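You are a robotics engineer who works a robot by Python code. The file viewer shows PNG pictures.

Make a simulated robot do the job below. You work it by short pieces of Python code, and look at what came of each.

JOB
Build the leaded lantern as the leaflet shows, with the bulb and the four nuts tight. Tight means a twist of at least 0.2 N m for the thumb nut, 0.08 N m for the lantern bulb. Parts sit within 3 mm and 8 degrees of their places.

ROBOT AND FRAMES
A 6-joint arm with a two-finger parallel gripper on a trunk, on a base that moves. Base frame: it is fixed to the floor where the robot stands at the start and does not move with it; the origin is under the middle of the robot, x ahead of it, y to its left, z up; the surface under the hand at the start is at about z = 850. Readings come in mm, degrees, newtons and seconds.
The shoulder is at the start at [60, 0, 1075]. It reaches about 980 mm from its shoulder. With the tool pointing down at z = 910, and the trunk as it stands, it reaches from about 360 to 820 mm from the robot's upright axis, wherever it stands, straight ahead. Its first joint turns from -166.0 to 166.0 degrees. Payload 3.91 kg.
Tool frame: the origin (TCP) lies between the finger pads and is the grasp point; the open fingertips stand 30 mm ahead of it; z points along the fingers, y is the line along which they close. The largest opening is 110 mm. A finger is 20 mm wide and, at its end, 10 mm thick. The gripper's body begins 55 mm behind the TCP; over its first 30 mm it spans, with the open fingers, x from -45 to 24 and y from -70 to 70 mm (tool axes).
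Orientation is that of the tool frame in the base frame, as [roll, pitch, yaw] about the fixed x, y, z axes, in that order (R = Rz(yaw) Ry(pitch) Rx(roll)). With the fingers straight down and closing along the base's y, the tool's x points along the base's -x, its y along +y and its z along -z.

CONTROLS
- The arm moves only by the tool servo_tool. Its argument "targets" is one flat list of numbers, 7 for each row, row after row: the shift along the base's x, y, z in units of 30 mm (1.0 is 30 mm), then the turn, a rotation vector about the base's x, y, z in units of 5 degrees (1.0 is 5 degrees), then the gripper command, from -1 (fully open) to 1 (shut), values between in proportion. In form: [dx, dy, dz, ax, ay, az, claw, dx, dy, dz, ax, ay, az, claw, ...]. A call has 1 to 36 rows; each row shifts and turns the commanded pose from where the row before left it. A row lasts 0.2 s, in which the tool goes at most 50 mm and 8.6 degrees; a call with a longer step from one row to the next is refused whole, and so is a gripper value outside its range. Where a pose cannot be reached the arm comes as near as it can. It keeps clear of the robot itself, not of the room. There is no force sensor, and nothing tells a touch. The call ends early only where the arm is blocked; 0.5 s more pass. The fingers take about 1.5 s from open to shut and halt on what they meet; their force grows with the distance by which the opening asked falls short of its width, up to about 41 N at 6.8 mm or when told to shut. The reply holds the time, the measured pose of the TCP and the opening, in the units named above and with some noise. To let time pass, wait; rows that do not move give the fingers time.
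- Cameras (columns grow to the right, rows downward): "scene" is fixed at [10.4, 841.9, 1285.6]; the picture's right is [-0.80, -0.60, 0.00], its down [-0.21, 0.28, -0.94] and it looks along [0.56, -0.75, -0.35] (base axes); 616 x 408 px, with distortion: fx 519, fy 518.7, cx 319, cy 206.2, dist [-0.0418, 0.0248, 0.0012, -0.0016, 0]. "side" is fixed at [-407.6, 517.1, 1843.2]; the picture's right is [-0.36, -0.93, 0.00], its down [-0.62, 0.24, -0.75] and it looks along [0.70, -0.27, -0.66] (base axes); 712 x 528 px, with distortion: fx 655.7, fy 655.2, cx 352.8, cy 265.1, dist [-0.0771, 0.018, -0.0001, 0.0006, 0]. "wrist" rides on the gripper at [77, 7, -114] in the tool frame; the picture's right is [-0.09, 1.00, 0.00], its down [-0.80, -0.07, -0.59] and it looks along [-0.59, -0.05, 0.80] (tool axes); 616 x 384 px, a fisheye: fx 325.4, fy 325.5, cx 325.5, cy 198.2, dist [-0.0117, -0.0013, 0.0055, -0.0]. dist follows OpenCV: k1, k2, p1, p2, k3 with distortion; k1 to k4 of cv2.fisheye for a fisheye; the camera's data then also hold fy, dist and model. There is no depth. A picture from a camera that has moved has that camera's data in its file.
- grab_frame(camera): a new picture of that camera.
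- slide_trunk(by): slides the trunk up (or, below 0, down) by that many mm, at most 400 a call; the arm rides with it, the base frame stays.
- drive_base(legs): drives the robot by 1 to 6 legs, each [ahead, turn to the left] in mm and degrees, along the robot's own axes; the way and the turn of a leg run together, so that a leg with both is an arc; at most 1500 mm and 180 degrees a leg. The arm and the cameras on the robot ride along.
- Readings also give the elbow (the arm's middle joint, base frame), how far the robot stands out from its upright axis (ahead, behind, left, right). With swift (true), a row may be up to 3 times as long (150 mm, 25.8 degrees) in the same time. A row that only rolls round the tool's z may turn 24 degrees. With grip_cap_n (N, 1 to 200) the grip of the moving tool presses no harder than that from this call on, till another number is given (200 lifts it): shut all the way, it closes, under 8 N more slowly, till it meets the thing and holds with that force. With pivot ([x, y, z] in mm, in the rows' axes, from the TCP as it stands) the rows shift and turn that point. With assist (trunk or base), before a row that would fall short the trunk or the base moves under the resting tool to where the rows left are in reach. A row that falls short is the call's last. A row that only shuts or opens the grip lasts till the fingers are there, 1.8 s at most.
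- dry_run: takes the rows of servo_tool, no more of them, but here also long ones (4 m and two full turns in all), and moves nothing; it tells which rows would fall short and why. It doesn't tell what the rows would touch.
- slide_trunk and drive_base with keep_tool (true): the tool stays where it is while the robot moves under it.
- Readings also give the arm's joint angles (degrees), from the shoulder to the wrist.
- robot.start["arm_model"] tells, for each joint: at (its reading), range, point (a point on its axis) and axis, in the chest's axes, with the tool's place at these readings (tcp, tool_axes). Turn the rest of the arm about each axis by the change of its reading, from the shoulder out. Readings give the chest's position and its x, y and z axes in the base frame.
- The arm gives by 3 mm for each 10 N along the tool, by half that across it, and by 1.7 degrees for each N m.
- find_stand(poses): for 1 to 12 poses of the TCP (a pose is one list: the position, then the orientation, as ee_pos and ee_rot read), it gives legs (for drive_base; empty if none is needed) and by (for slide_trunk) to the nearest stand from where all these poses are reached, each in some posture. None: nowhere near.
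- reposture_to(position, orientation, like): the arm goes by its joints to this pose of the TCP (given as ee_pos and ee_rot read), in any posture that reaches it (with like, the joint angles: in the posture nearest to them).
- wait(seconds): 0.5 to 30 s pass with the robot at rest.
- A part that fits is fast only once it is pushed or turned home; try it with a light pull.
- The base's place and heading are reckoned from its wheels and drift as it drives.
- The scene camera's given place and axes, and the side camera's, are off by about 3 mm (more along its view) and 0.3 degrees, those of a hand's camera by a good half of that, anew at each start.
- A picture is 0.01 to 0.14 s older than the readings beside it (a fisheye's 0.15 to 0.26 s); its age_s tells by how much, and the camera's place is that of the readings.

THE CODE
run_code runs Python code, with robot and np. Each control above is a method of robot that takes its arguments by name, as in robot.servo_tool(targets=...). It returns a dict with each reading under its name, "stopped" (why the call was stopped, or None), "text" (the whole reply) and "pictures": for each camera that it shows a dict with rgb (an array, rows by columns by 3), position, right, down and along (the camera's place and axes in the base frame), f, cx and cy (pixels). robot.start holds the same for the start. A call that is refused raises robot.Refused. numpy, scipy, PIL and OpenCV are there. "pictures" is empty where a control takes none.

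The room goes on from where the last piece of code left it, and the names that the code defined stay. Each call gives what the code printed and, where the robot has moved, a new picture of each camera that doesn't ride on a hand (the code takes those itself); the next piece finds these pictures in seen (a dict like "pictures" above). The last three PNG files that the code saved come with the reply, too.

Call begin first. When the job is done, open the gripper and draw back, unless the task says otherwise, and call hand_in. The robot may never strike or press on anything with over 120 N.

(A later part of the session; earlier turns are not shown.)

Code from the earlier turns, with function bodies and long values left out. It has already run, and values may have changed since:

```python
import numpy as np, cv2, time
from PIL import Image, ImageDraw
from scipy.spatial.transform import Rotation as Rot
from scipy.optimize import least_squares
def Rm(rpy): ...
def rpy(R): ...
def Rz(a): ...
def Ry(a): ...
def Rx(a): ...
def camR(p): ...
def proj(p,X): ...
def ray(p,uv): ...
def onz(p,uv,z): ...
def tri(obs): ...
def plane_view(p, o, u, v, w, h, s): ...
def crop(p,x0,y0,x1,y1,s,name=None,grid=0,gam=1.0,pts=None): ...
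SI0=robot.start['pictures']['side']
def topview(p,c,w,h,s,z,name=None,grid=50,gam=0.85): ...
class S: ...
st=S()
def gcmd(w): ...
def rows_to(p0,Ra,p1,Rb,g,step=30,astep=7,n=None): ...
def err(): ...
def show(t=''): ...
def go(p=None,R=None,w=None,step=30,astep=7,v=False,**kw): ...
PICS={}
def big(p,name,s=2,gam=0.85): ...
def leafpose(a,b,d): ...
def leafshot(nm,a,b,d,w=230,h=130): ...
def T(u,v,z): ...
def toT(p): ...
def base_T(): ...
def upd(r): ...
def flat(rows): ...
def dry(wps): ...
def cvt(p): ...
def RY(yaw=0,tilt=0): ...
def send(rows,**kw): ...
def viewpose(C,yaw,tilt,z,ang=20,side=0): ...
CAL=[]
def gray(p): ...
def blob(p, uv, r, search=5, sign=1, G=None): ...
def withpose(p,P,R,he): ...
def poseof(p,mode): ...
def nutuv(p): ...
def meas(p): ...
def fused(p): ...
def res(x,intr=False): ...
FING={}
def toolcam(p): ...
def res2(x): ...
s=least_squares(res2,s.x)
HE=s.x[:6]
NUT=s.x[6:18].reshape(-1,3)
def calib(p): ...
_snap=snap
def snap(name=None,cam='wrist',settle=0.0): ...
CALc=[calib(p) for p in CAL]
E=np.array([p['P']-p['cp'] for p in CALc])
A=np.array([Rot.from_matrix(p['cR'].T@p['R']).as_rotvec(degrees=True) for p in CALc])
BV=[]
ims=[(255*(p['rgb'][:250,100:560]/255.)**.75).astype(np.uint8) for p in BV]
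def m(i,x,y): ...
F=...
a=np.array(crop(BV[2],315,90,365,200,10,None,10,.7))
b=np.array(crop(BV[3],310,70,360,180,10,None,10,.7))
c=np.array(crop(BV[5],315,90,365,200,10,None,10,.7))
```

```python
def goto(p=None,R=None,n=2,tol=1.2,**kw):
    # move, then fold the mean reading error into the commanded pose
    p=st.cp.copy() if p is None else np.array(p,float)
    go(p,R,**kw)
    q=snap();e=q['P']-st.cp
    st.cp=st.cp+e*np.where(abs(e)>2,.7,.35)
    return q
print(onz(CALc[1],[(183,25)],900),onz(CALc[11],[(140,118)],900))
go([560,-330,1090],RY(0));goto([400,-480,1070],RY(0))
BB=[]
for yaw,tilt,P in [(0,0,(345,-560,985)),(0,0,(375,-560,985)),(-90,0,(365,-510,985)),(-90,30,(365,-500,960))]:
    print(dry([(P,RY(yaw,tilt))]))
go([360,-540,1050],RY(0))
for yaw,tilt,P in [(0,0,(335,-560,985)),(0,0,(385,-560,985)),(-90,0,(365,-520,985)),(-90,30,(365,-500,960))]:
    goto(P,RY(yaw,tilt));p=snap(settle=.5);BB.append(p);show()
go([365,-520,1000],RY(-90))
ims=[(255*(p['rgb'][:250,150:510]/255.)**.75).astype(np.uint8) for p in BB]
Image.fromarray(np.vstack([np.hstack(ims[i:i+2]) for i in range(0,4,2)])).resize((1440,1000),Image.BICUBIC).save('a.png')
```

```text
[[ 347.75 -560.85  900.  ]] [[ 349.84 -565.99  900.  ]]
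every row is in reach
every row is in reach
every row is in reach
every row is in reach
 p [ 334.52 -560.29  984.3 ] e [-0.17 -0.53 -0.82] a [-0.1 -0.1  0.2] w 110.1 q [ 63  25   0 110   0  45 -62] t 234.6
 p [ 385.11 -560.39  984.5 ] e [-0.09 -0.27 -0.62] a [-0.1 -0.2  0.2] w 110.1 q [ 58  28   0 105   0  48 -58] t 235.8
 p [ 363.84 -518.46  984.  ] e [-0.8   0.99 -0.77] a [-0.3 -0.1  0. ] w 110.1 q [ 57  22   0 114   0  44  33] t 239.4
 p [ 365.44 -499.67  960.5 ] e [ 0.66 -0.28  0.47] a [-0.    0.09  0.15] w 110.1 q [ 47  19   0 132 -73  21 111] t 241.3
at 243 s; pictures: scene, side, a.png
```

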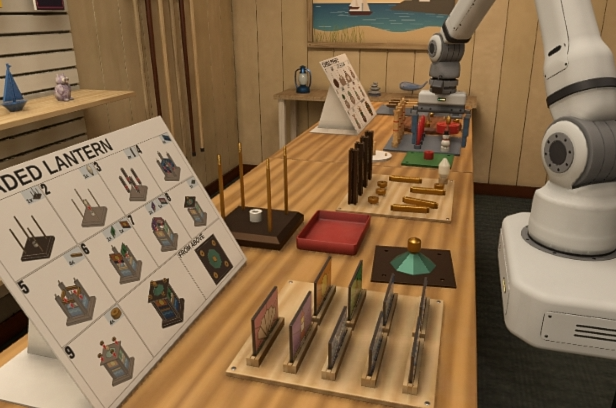

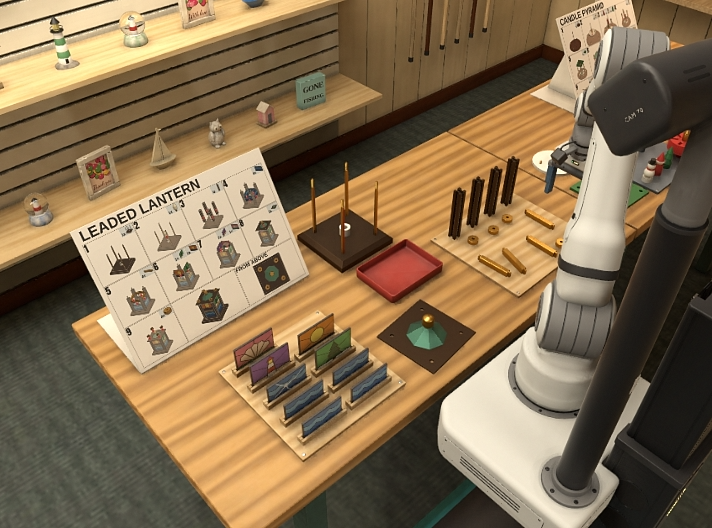

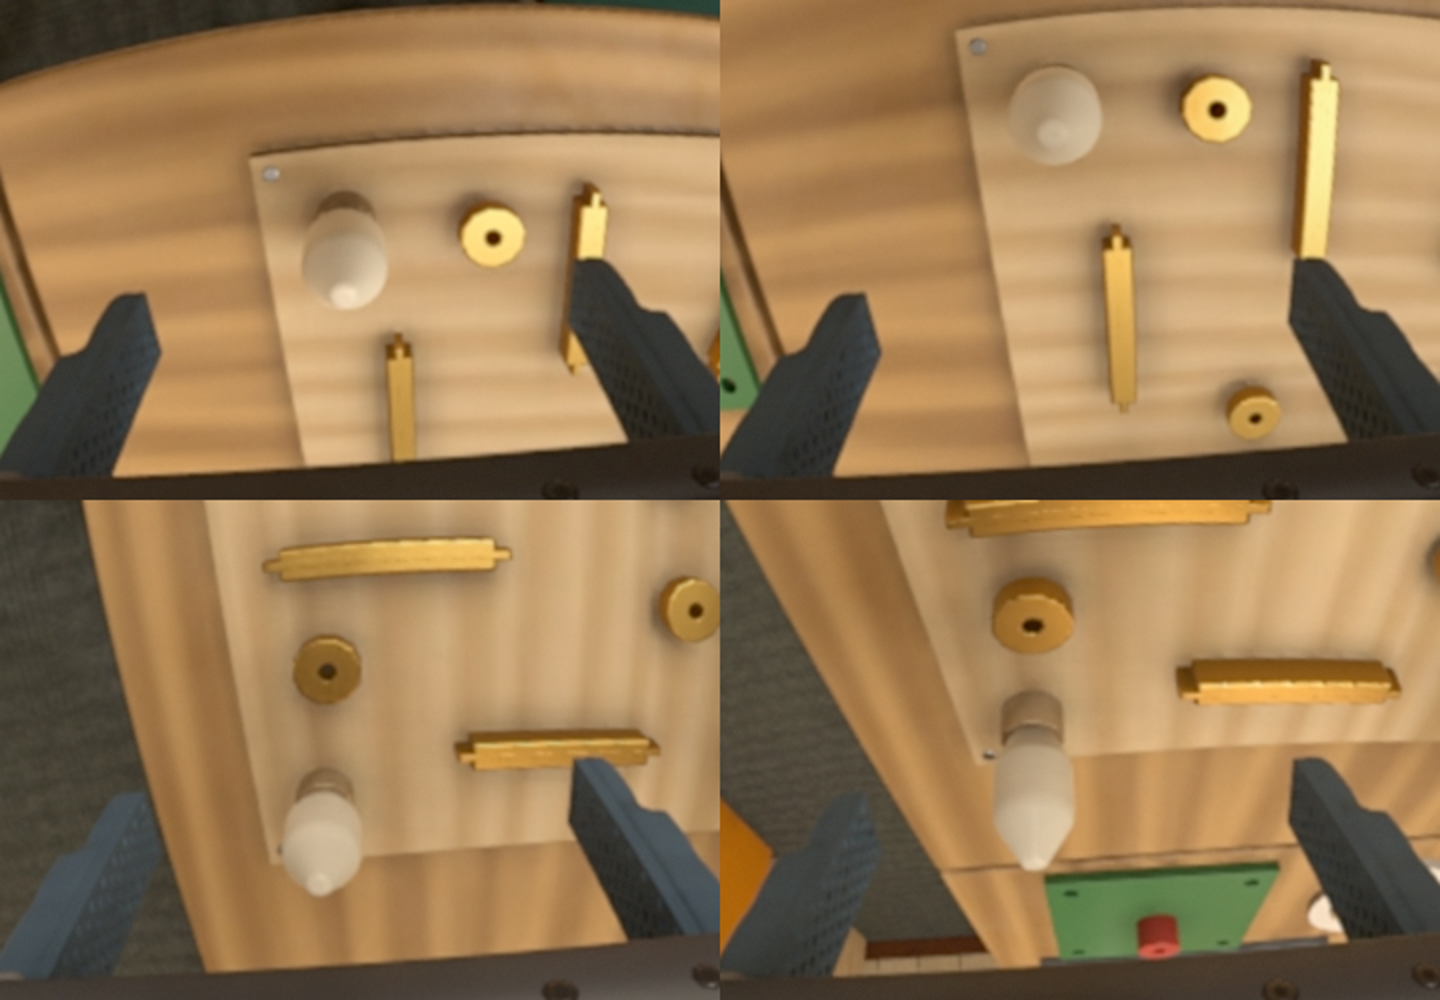

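```python
def m(i,x,y): return (BB[i],np.array([(x-720*(i%2)+.5)/2-.5+150,(y-500*(i//2)+.5)/2-.5]))
X,r=tri([m(0,345,295),m(1,1053,134),m(2,319,884),m(3,1035,861)]);print(X,r);BULB=X
print(tri([m(0,271,174),m(1,978,47),m(3,989,754)]))
print(tri([m(0,250,157),m(1,957,31),m(2,271,863),m(3,977,764)]))
print(tri([m(0,493,238),m(1,1217,110),m(2,327,672),m(3,1033,626)]))
def vview(p,c,w,h,s,gam=.75,grid=10):
    d=np.array(c)-p['position'];d[2]=0;d/=np.linalg.norm(d);u=np.array([d[1],-d[0],0])
    a=plane_view(p,c,u,[0,0,-1],w,h,s);im=Image.fromarray((255*(a/255.)**gam).astype(np.uint8));dr=ImageDraw.Draw(im)
    for z in range(int(np.ceil((c[2]-h/2)/grid))*grid,int(c[2]+h/2),grid):
        Y=(c[2]-z)*s+im.size[1]/2;dr.text((2,Y-5),str(z),fill=(0,255,255))
        for x in range(-int(w/2/grid)*grid,int(w/2)+1,grid):
            Xx=x*s+im.size[0]/2;dr.ellipse([Xx-1,Y-1,Xx+1,Y+1],fill=(0,255,255))
    return np.array(im)
c=[BULB[0],BULB[1],890]
sc=snap('sc2','scene')
Image.fromarray(np.hstack([vview(BB[3],c,60,100,8),vview(BB[2],c,60,100,8),np.array(crop(sc,425,140,465,190,16,None,0,.75))])).save('a.png')
```

```text
[ 347.11 -564.66  924.56] [array([0.5, 0.1]), array([-0.4,  0.3]), array([0.4, 0.4]), array([-0.7, -0.4])]
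(array([ 325.59, -592.01,  858.37]), [array([0.5, 0.1]), array([-0.6, -0.1]), array([-0. , -0.1])])
(array([ 318.36, -599.22,  857.22]), [array([0.8, 0.6]), array([-0.8, -0.1]), array([0.2, 0.5]), array([-0.6, -0.5])])
(array([ 354.11, -508.1 ,  871.84]), [array([0.6, 0.4]), array([-0.4,  0.2]), array([0. , 0.9]), array([-0.8, -0.9])])
at 243 s; pictures: a.png
```

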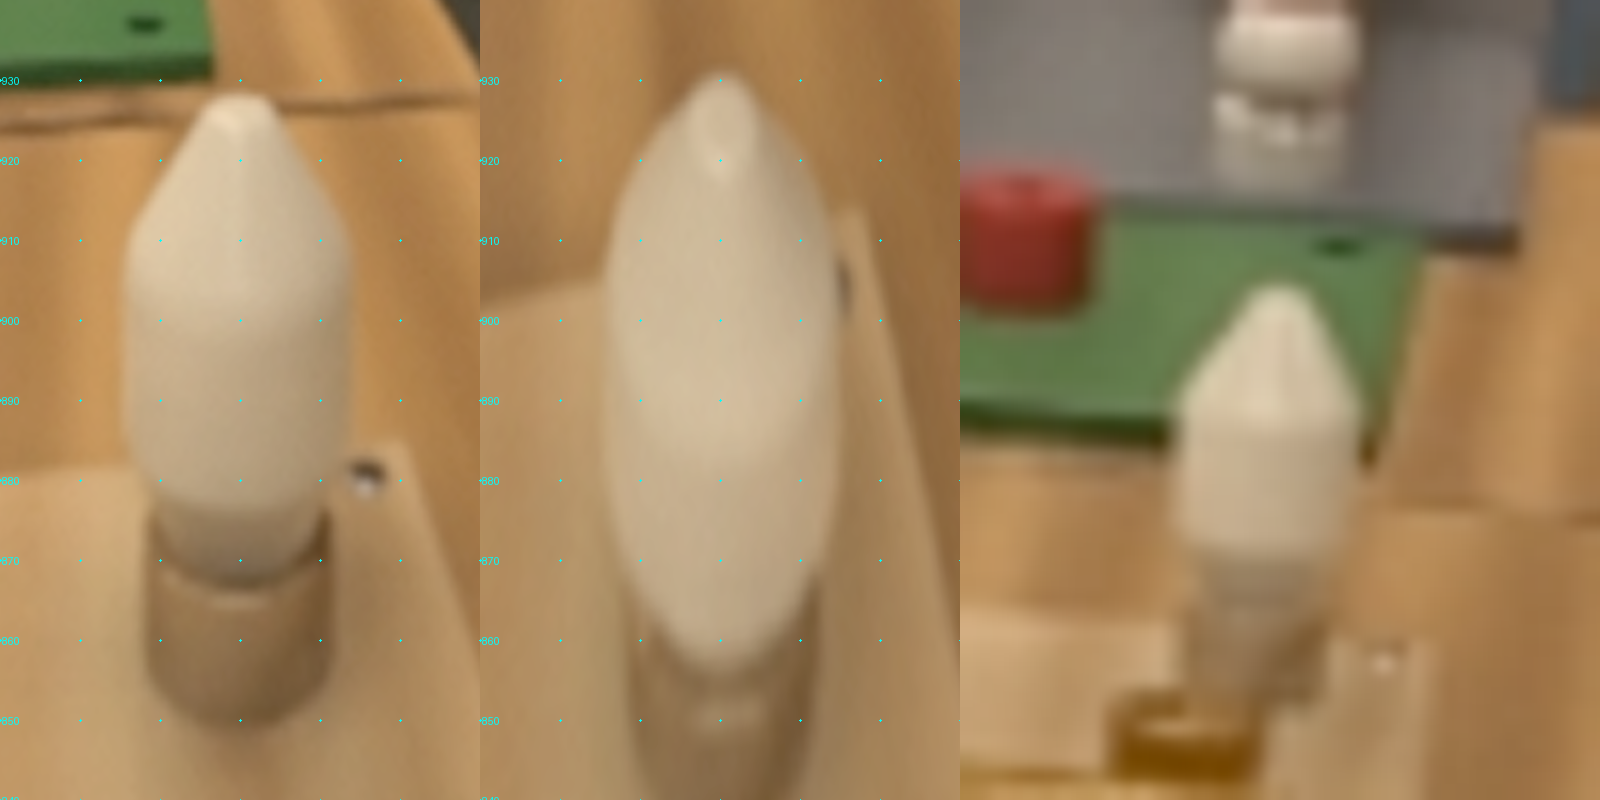

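```python
go([365,-480,1100],RY(-60));go([420,-150,1150],RY(0),step=40);go([400,330,1130],RY(0),w=28,step=40)
GS=[]
for yaw in(0,90):
    go([400,330,1130],RY(yaw));w=snap(settle=.5);p=snap(None,'scene');p['P']=w['P'];p['R']=w['R'];GS.append(p);show()
ims=[]
for p in GS:
    c=proj(p,p['P']+[0,0,70])[0].astype(int);print(c)
    ims.append(np.array(crop(p,c[0]-110,max(0,c[1]-130),c[0]+110,max(0,c[1]-130)+260,4,None,20,.7)))
Image.fromarray(np.hstack(ims)).save('a.png')
```

```text
p [ 400.6   329.86 1128.9 ] e [ 0.6  -0.14 -1.1 ] a [ 0.2 -0.1  0.1] w 28.1 q [-56  22   0  90   0  69  57] t 250.5
 p [ 400.43  331.1  1129.6 ] e [ 0.43  1.1  -0.4 ] a [0.1 0.2 0.1] w 28.1 q [-56  22   0  89   0  69 -33] t 254.0
[360 115]
[359 114]
at 254 s; pictures: scene, side, a.png
```

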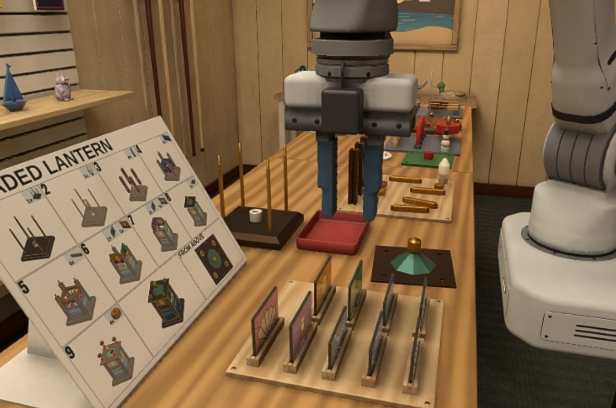

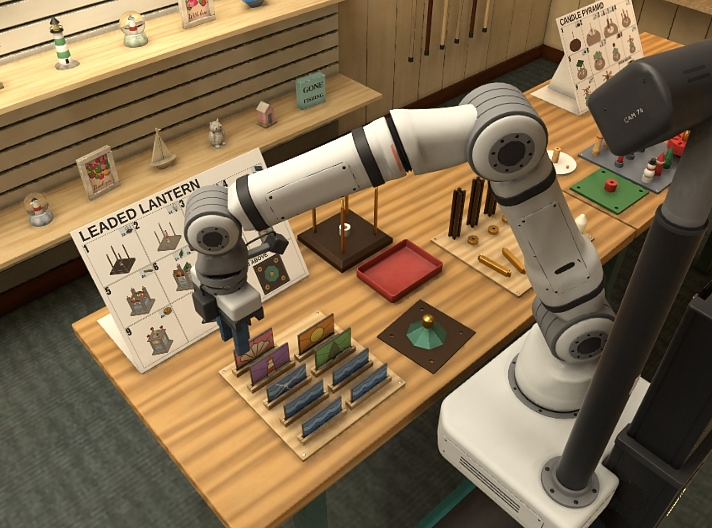

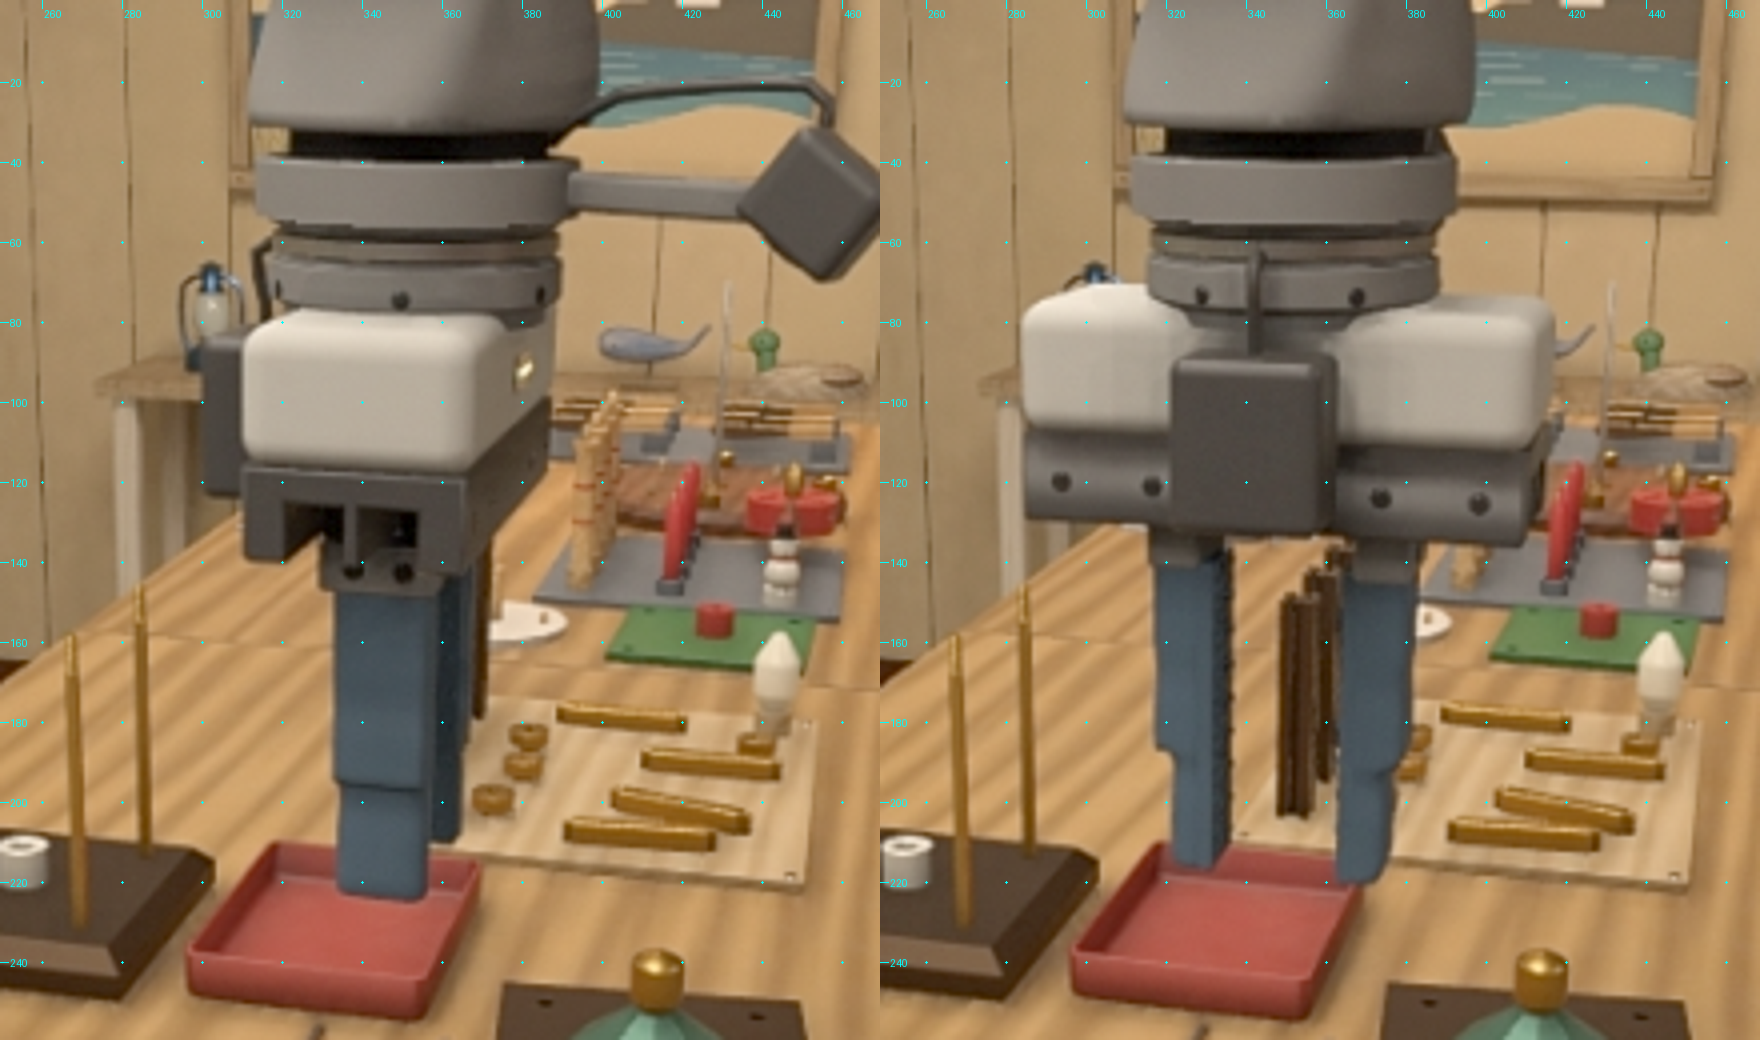

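```python
LCEN=np.array([705.4,-144.6]);LYAW=0.6
def LP(a,b,z): return np.r_[LCEN+Rz(LYAW)[:2,:2]@[a,b],z]
RODS={'FR':(-50,-50),'FL':(-50,50),'BR':(50,-50),'BL':(50,50)}
go([400,250,1130],RY(0),step=40);go([420,0,1250],RY(0),step=40)
sc=snap('sc3','scene');si=snap('si3','side')
print(onz(calib(PICS['C0']) if 0 else CALc[3],[(365.5,136)],858))
crop(sc,205,130,465,230,7,'a.png',10,.8);crop(SI0,290,150,600,300,6,'b.png',10,.8)
p=CALc[3];crop(p,200,0,616,200,4,'c.png',10,.8)
```

```text
[[ 565.39 -303.86  858.  ]]
at 259 s; pictures: scene, side, a.png, b.png, c.png
```

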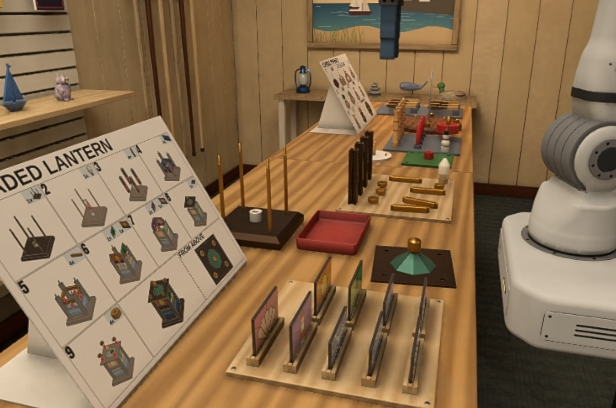

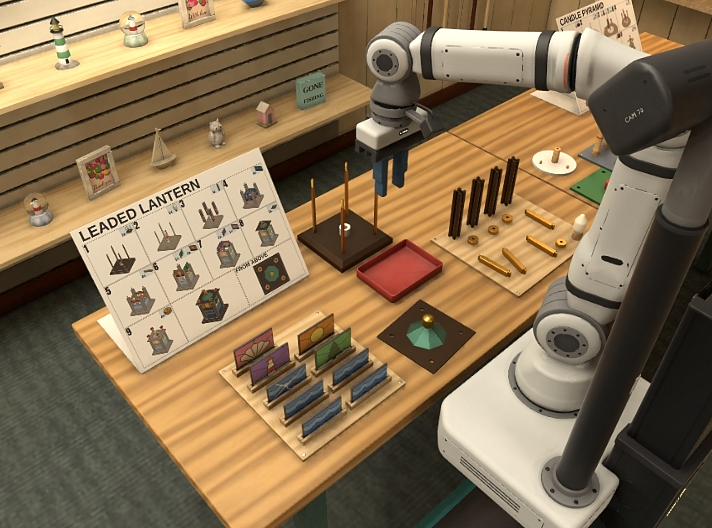

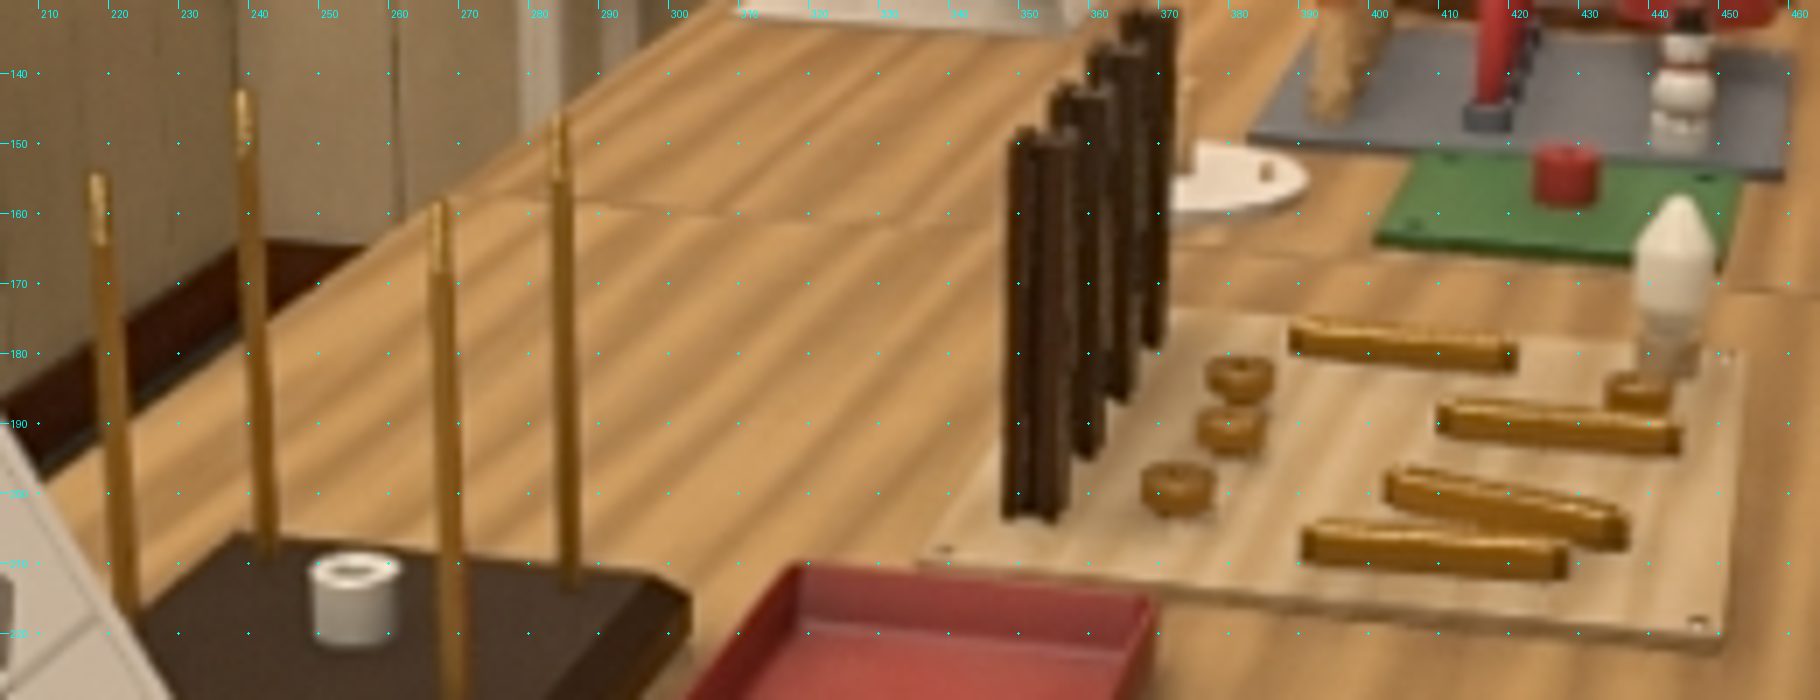

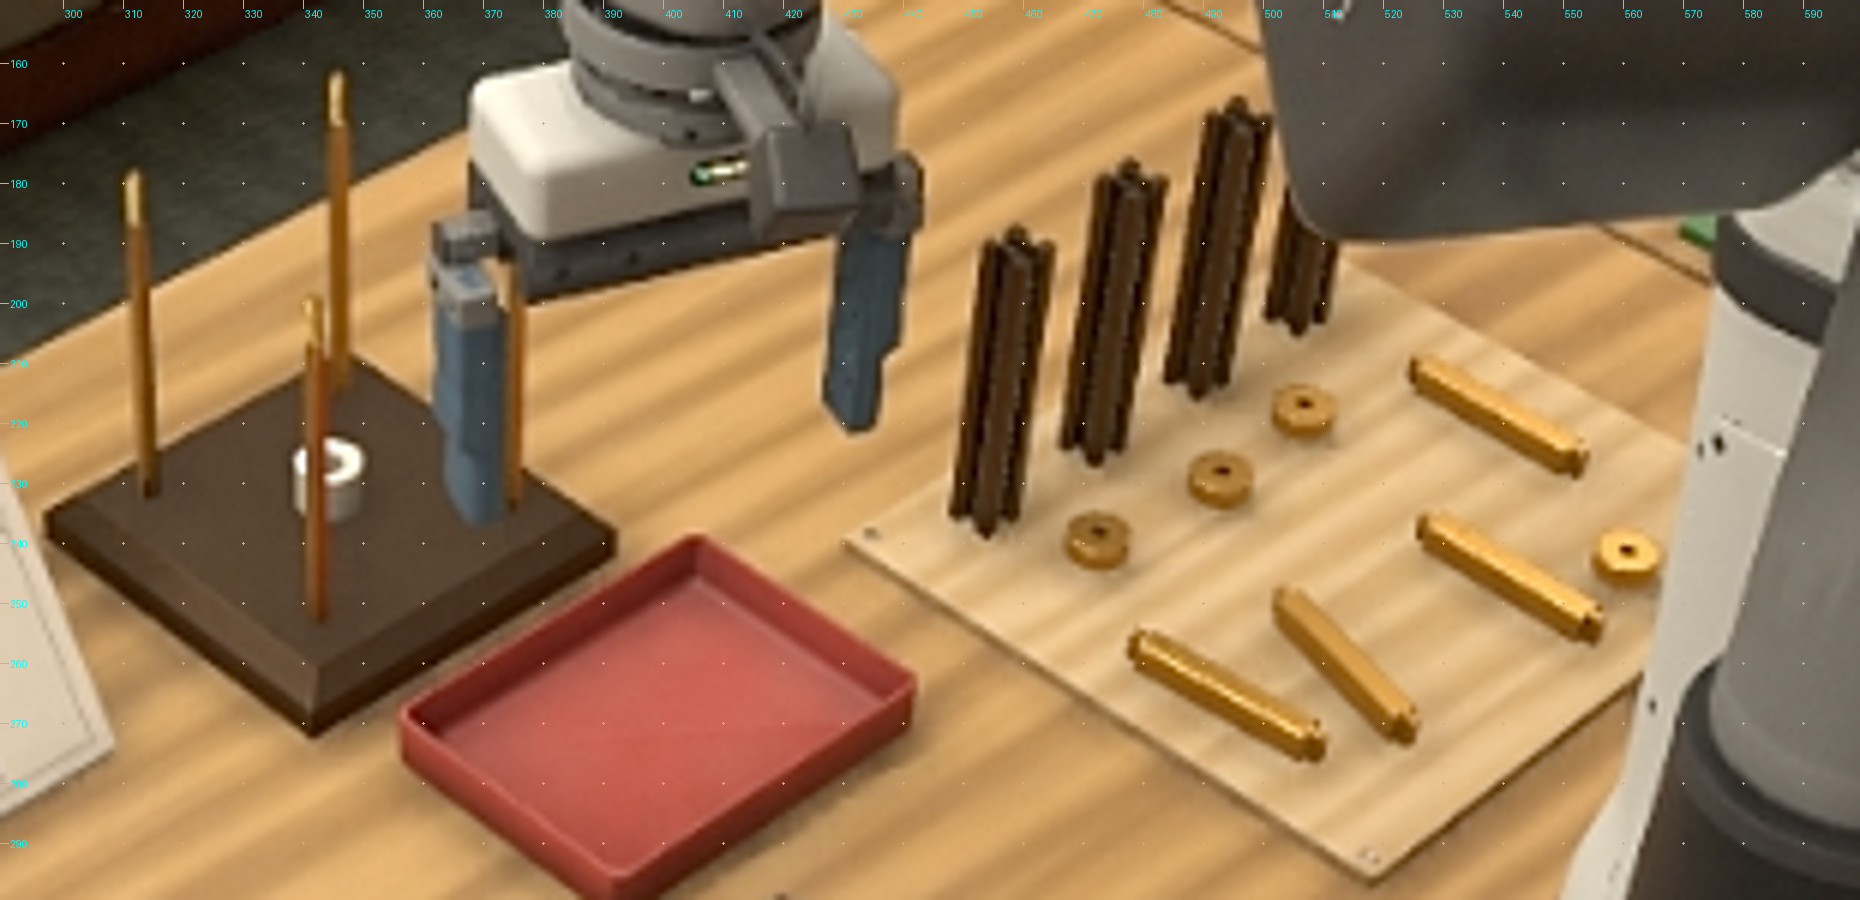

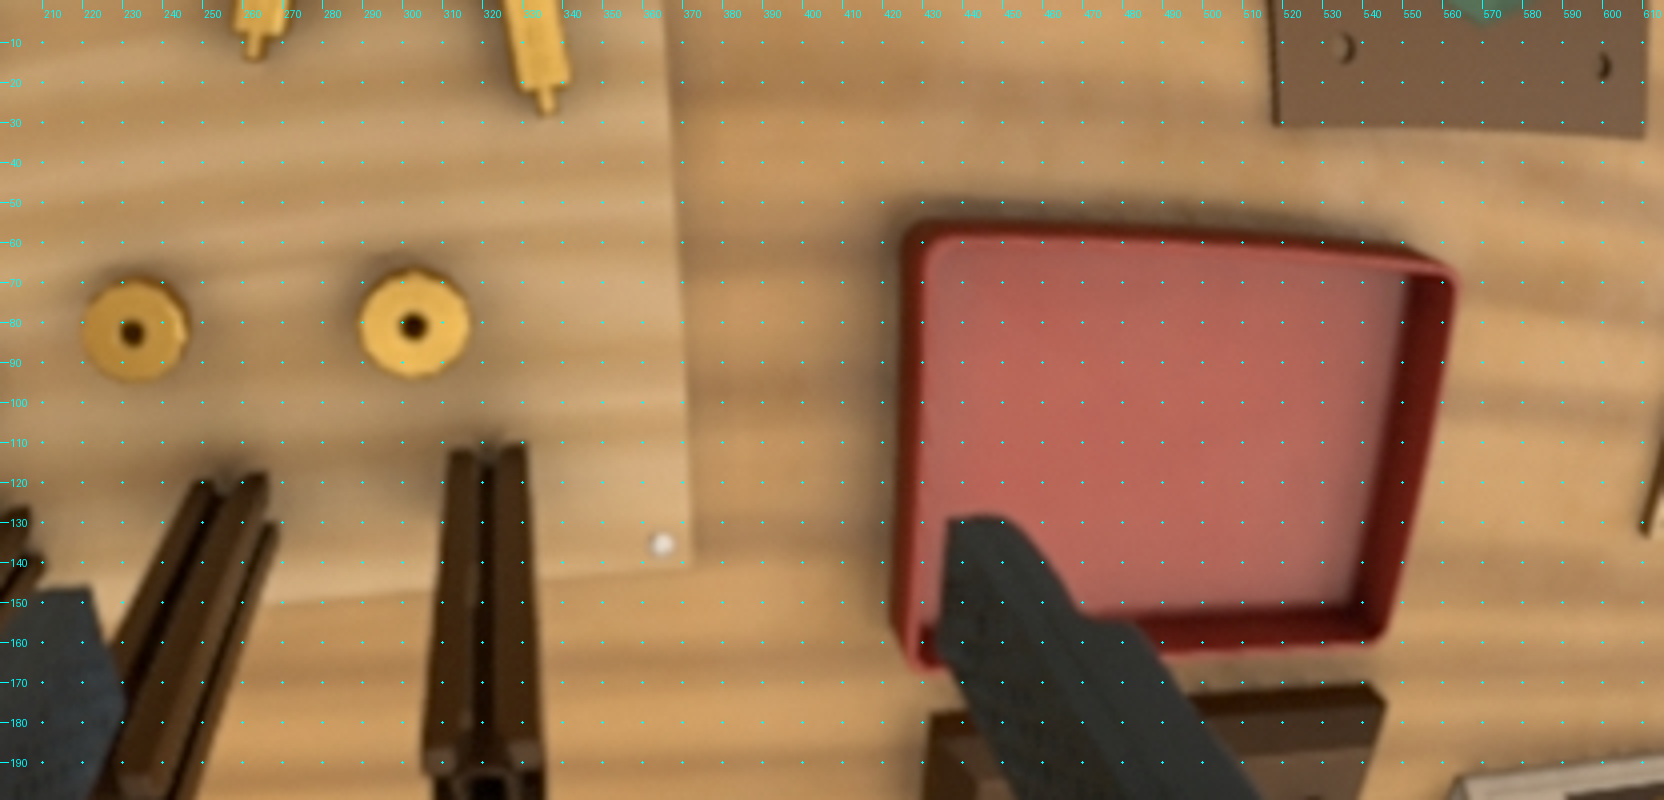

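```python
tips={k:LP(*v,1025) for k,v in RODS.items()}
def cp_(x,y,x0,y0,s): return ((x+.5)/s-.5+x0,(y+.5)/s-.5+y0)
a=lambda x,y:cp_(x,y,205,130,7); b=lambda x,y:cp_(x,y,290,150,6)
scr=[565.4,-303.9,858]
SCP=[(tips['BL'],a(97,173)),(tips['BR'],a(242,90)),(tips['FL'],a(437,199)),(tips['FR'],a(560,113)),(LP(0,0,895.4),a(355,570)),(NUT[2],a(1178,473)),(NUT[0],a(1241,365)),(BULB,a(1680,198)),(scr,a(944,549)),([325.6,-592,858.4],a(1729,355))]
SIP=[(tips['BL'],b(133,174)),(tips['BR'],b(337,74)),(tips['FL'],b(313,298)),(LP(0,0,895.4),b(329,461)),(NUT[2],b(1099,533)),(NUT[1],b(1222,471)),(NUT[0],b(1304,404)),(NUT[3],b(1627,550)),(scr,b(871,533))]
def pnp(p,pairs,wp=.03):
    X=np.array([x for x,_ in pairs],float);u=np.array([x for _,x in pairs])
    def mk(x):
        q=dict(p);D=Rz(x[6]);Dr=Rot.from_rotvec(x[3:6],degrees=True).as_matrix()
        c=np.array([600,-300,0]);q['position']=D@(p['position']+x[:3]-c)+c+[x[7],x[8],0]
        for k in('right','down','along'):q[k]=D@Dr@p[k]
        return q
    s=least_squares(lambda x:np.r_[(proj(mk(x),X)-u).ravel()/.3,x[:3]/4,x[3:6]/.3,x[6]/3,x[7:]/30],np.zeros(9))
    print(s.x,s.fun[:2*len(X)]*.3);return mk(s.x)
FIX={'scene':pnp(sc,SCP),'side':pnp(si,SIP)}
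def fixcam(p,cam):
    q=dict(p)
    for k in('position','right','down','along'):q[k]=FIX[cam][k]
    return q
def snap(name=None,cam='wrist',settle=0.0):
    p=_snap(None,cam,settle)
    p=calib(p) if cam=='wrist' else fixcam(p,cam)
    if name: PICS[name]=p
    return p
def boxpts(x0,x1,y0,y1,z0,z1,n=8):
    P=[];t=np.linspace(0,1,n)
    for y in(y0,y1):
        for z in(z0,z1):P+=[[x0+(x1-x0)*s,y,z] for s in t]
        for x in(x0,x1):P+=[[x,y,z0+(z1-z0)*s] for s in t]
    for x in(x0,x1):
        for z in(z0,z1):P+=[[x,y0+(y1-y0)*s,z] for s in t]
    return np.array(P)
ims=[]
for p in GS:
    q=fixcam(p,'scene');B=np.vstack([boxpts(-24,24,-60,60,-55,-75),boxpts(-10,10,-25,-15,30,10,3),boxpts(-10,10,25,15,30,10,3)])
    ims.append(np.array(crop(q,275,60,425,230,6,None,0,.7,proj(q,p['P']+B@p['R'].T))))
Image.fromarray(np.hstack(ims)).save('a.png')
```

```text
[ 0.02  0.06 -3.16  0.    0.01  0.01  0.6   0.93  3.29] [-0.19  0.18  0.11  0.11  0.18  0.07 -0.03 -0.15 -0.08 -0.16  0.17  0.01  0.19 -0.23  0.13  0.39 -0.23  0.02 -0.23 -0.24]
[ 0.08  0.19 -1.12  0.1   0.25  0.03  0.85  4.5  10.52] [ 0.01  0.27  0.2   0.28  0.01 -0.34 -0.09 -0.17  0.07 -0.32  0.03 -0.12  0.02 -0.24  0.12  0.21 -0.38  0.45]
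at 259 s; pictures: a.png
```

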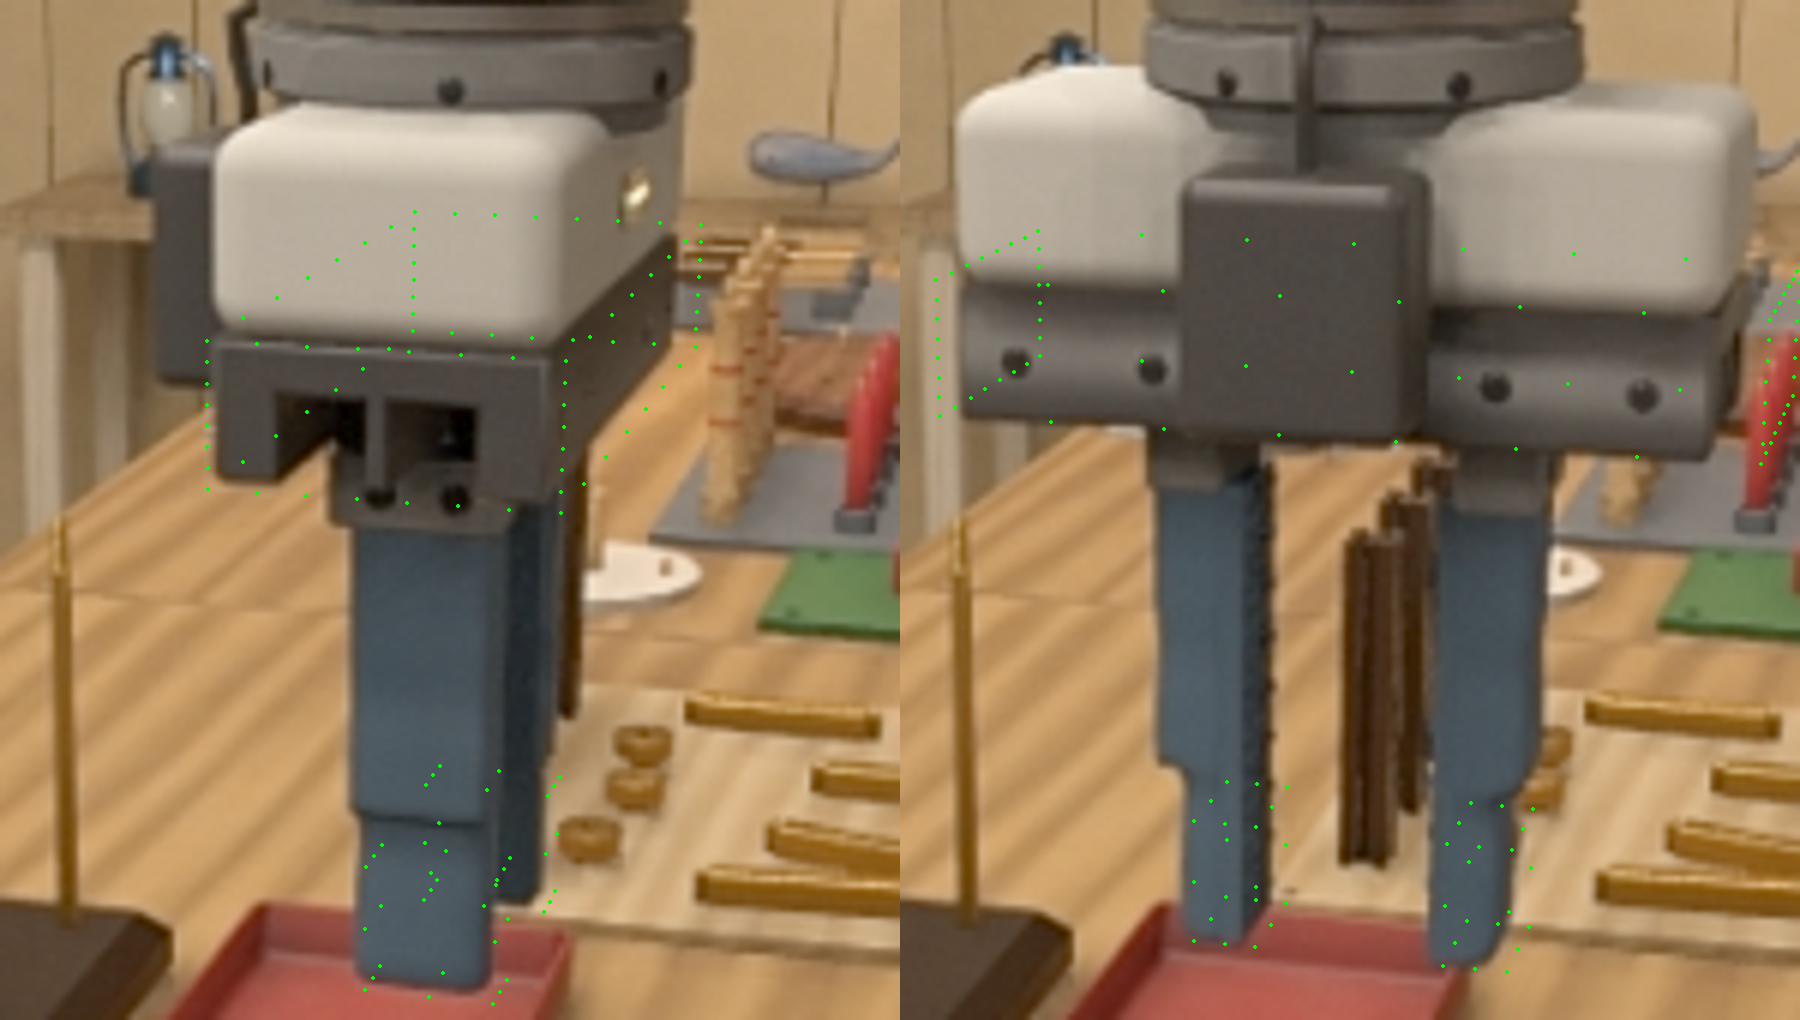

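```python
go([680,-450,1090],RY(0),w=28,step=40);p=snap(settle=.5)
q=toolcam(p)
pts=proj(q,[[x,y,z] for x in(22.5,) for y in(-60,-55,-50,0,50,55,60) for z in(-55,-75)])
crop(q,60,180,616,330,3,'a.png',20,.6,pts)
```

```text
at 262 s; pictures: scene, side, a.png
```

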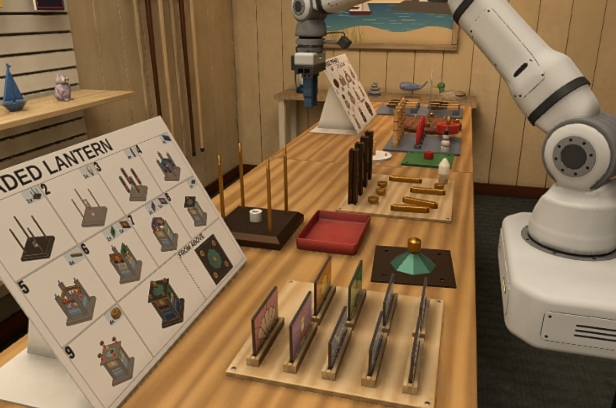

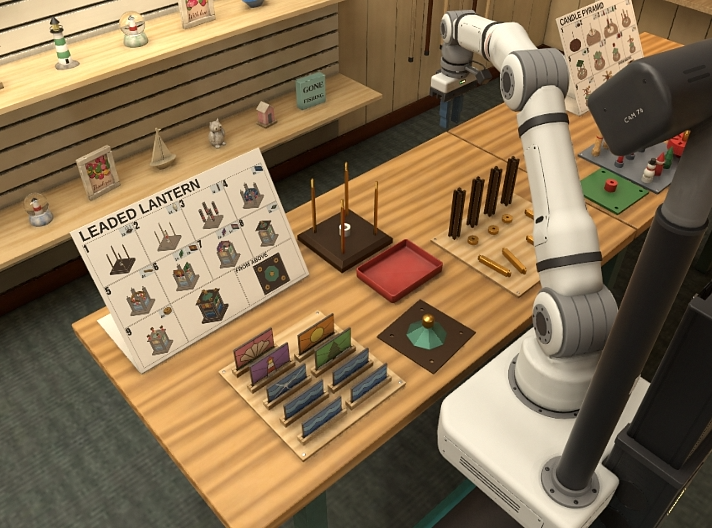

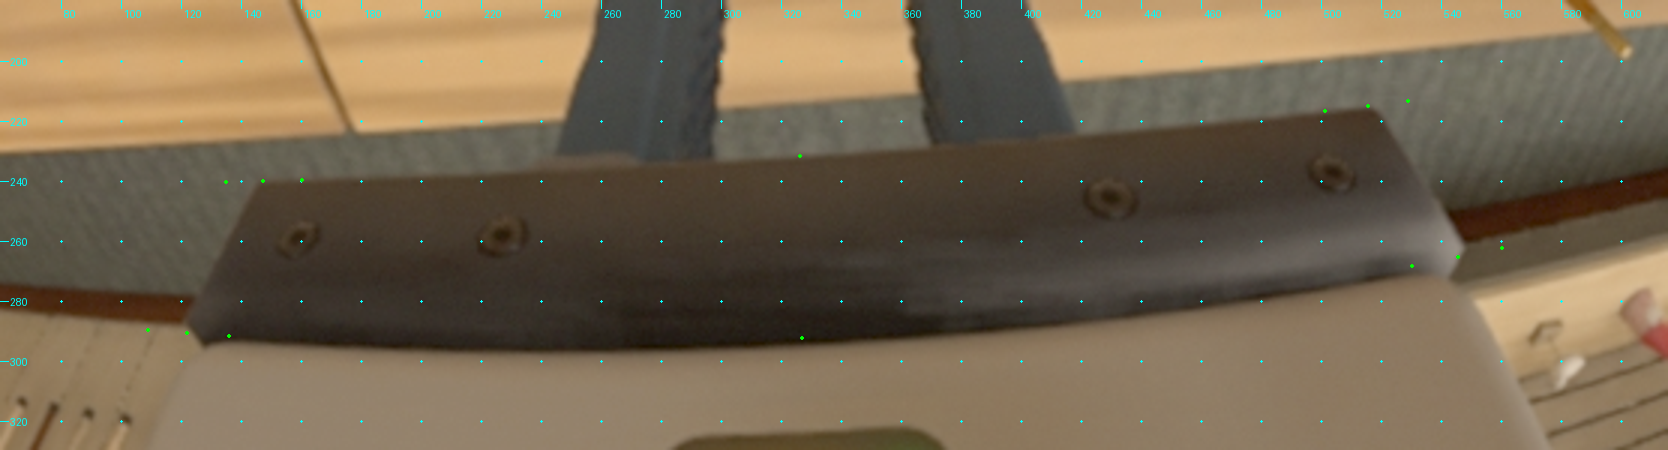

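```python
def est():
    p=snap();return p['P'],p['R']
def setg(w,**kw):
    r=send([[0,0,0,0,0,0,gcmd(w)]],**kw);return st.w
def settle(target,R=None,tol=.6,n=5,ztol=1.2):
    # re-aim till the fused reading is near the target
    target=np.array(target,float)
    for i in range(n):
        p=snap(settle=.5);e=p['P']-target
        if np.hypot(*e[:2])<tol and abs(e[2])<ztol: break
        if i==n-1: break
        st.cp=st.cp+(p['P']-st.cp)*(.5 if i<2 else .3)
        go(target+[0,0,1.5],R);go(target,R)
    return p
go([400,-520,1090],RY(0),w=56,step=40);goto([347,-564.7,990],RY(0))
p1=settle([347.1,-564.7,965])
go([347.1,-564.7,922],step=12);p2=settle([347.1,-564.7,922]);print(p1['P'],p2['P'])
def ring(c,r,n=24): a=np.linspace(0,2*np.pi,n,endpoint=False);return np.array(c)+np.c_[r*np.cos(a),r*np.sin(a),0*a]
ims=[]
for p in(p1,p2):
    B=np.vstack([ring([347.1,-564.7,z],r) for z,r in[(924.6,4),(906,14),(886,14)]])
    ims.append(np.array(crop(p,250,70,410,240,5,None,0,.8,proj(p,B))))
Image.fromarray(np.hstack(ims)).save('a.png')
```

```text
[ 346.65 -564.79  965.81] [ 347.09 -564.4   923.04]
at 278 s; pictures: scene, side, a.png
```

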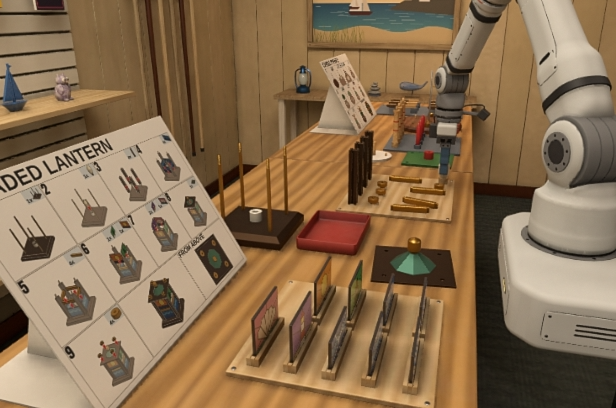

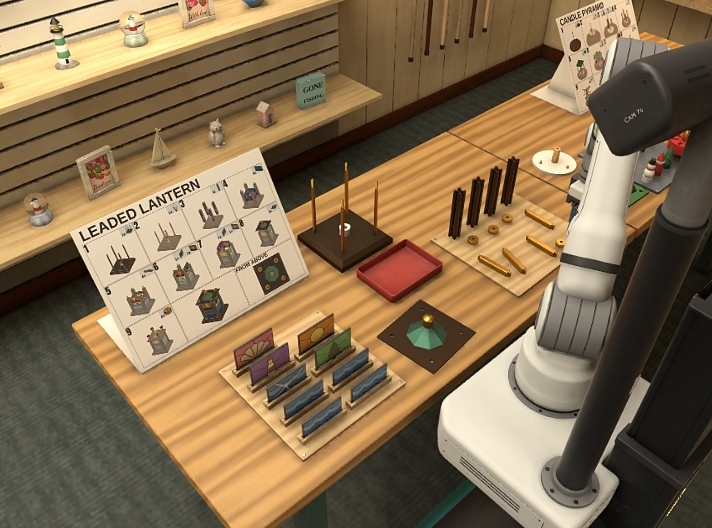

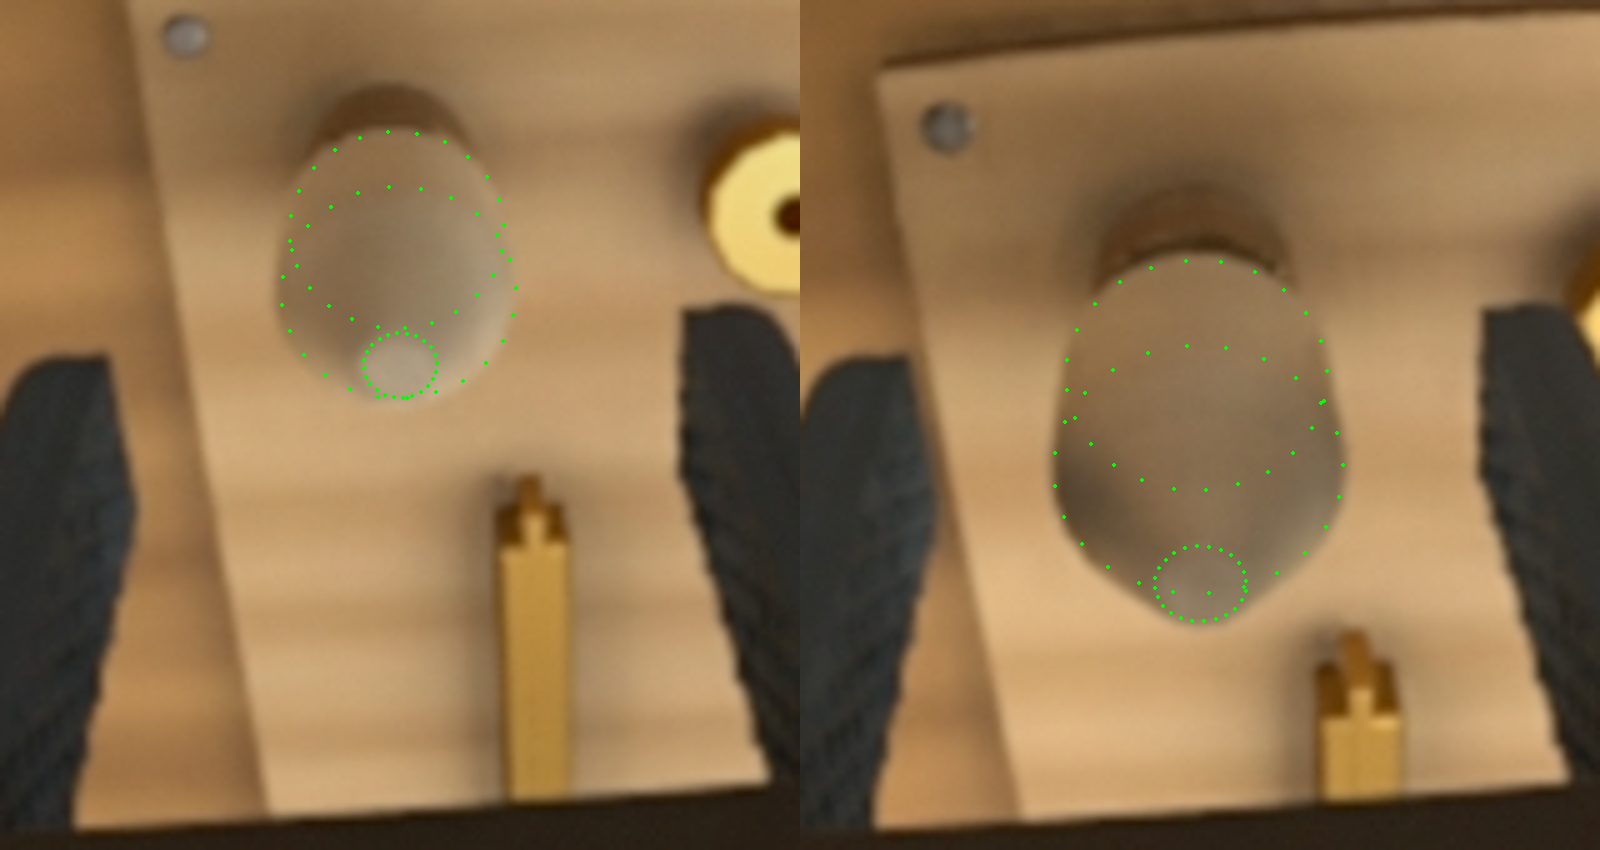

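```python
setg(0,grip_cap_n=12);p3=snap(settle=.8);print(st.w,p3['P'])
go(st.cp+[0,0,40],step=8);p4=snap(settle=.5);print(st.w)
go([380,-520,1090]);go([420,-100,1120],step=40);go([400,300,1170],RY(90),step=40);p5=snap('bulbheld',settle=.5);sc=snap(None,'scene');print(st.w,p5['P'])
c=proj(sc,p5['P']+[0,0,-40])[0].astype(int)
ims=[np.array(crop(p,250,70,410,240,4,None,0,.8,proj(toolcam(p),np.vstack([ring([0,0,923-z],r) for z,r in[(924.6,4),(906,14),(886,14)]])))) for p in(p3,p4,p5)]
Image.fromarray(np.hstack(ims)).save('a.png')
Image.fromarray(vview(sc,p5['P']+[0,0,-35],70,90,10)).save('b.png')
```

```text
27.8 [ 347.39 -564.45  922.97]
27.8
27.8 [ 397.99  301.33 1169.61]
at 291 s; pictures: scene, side, a.png, b.png
```

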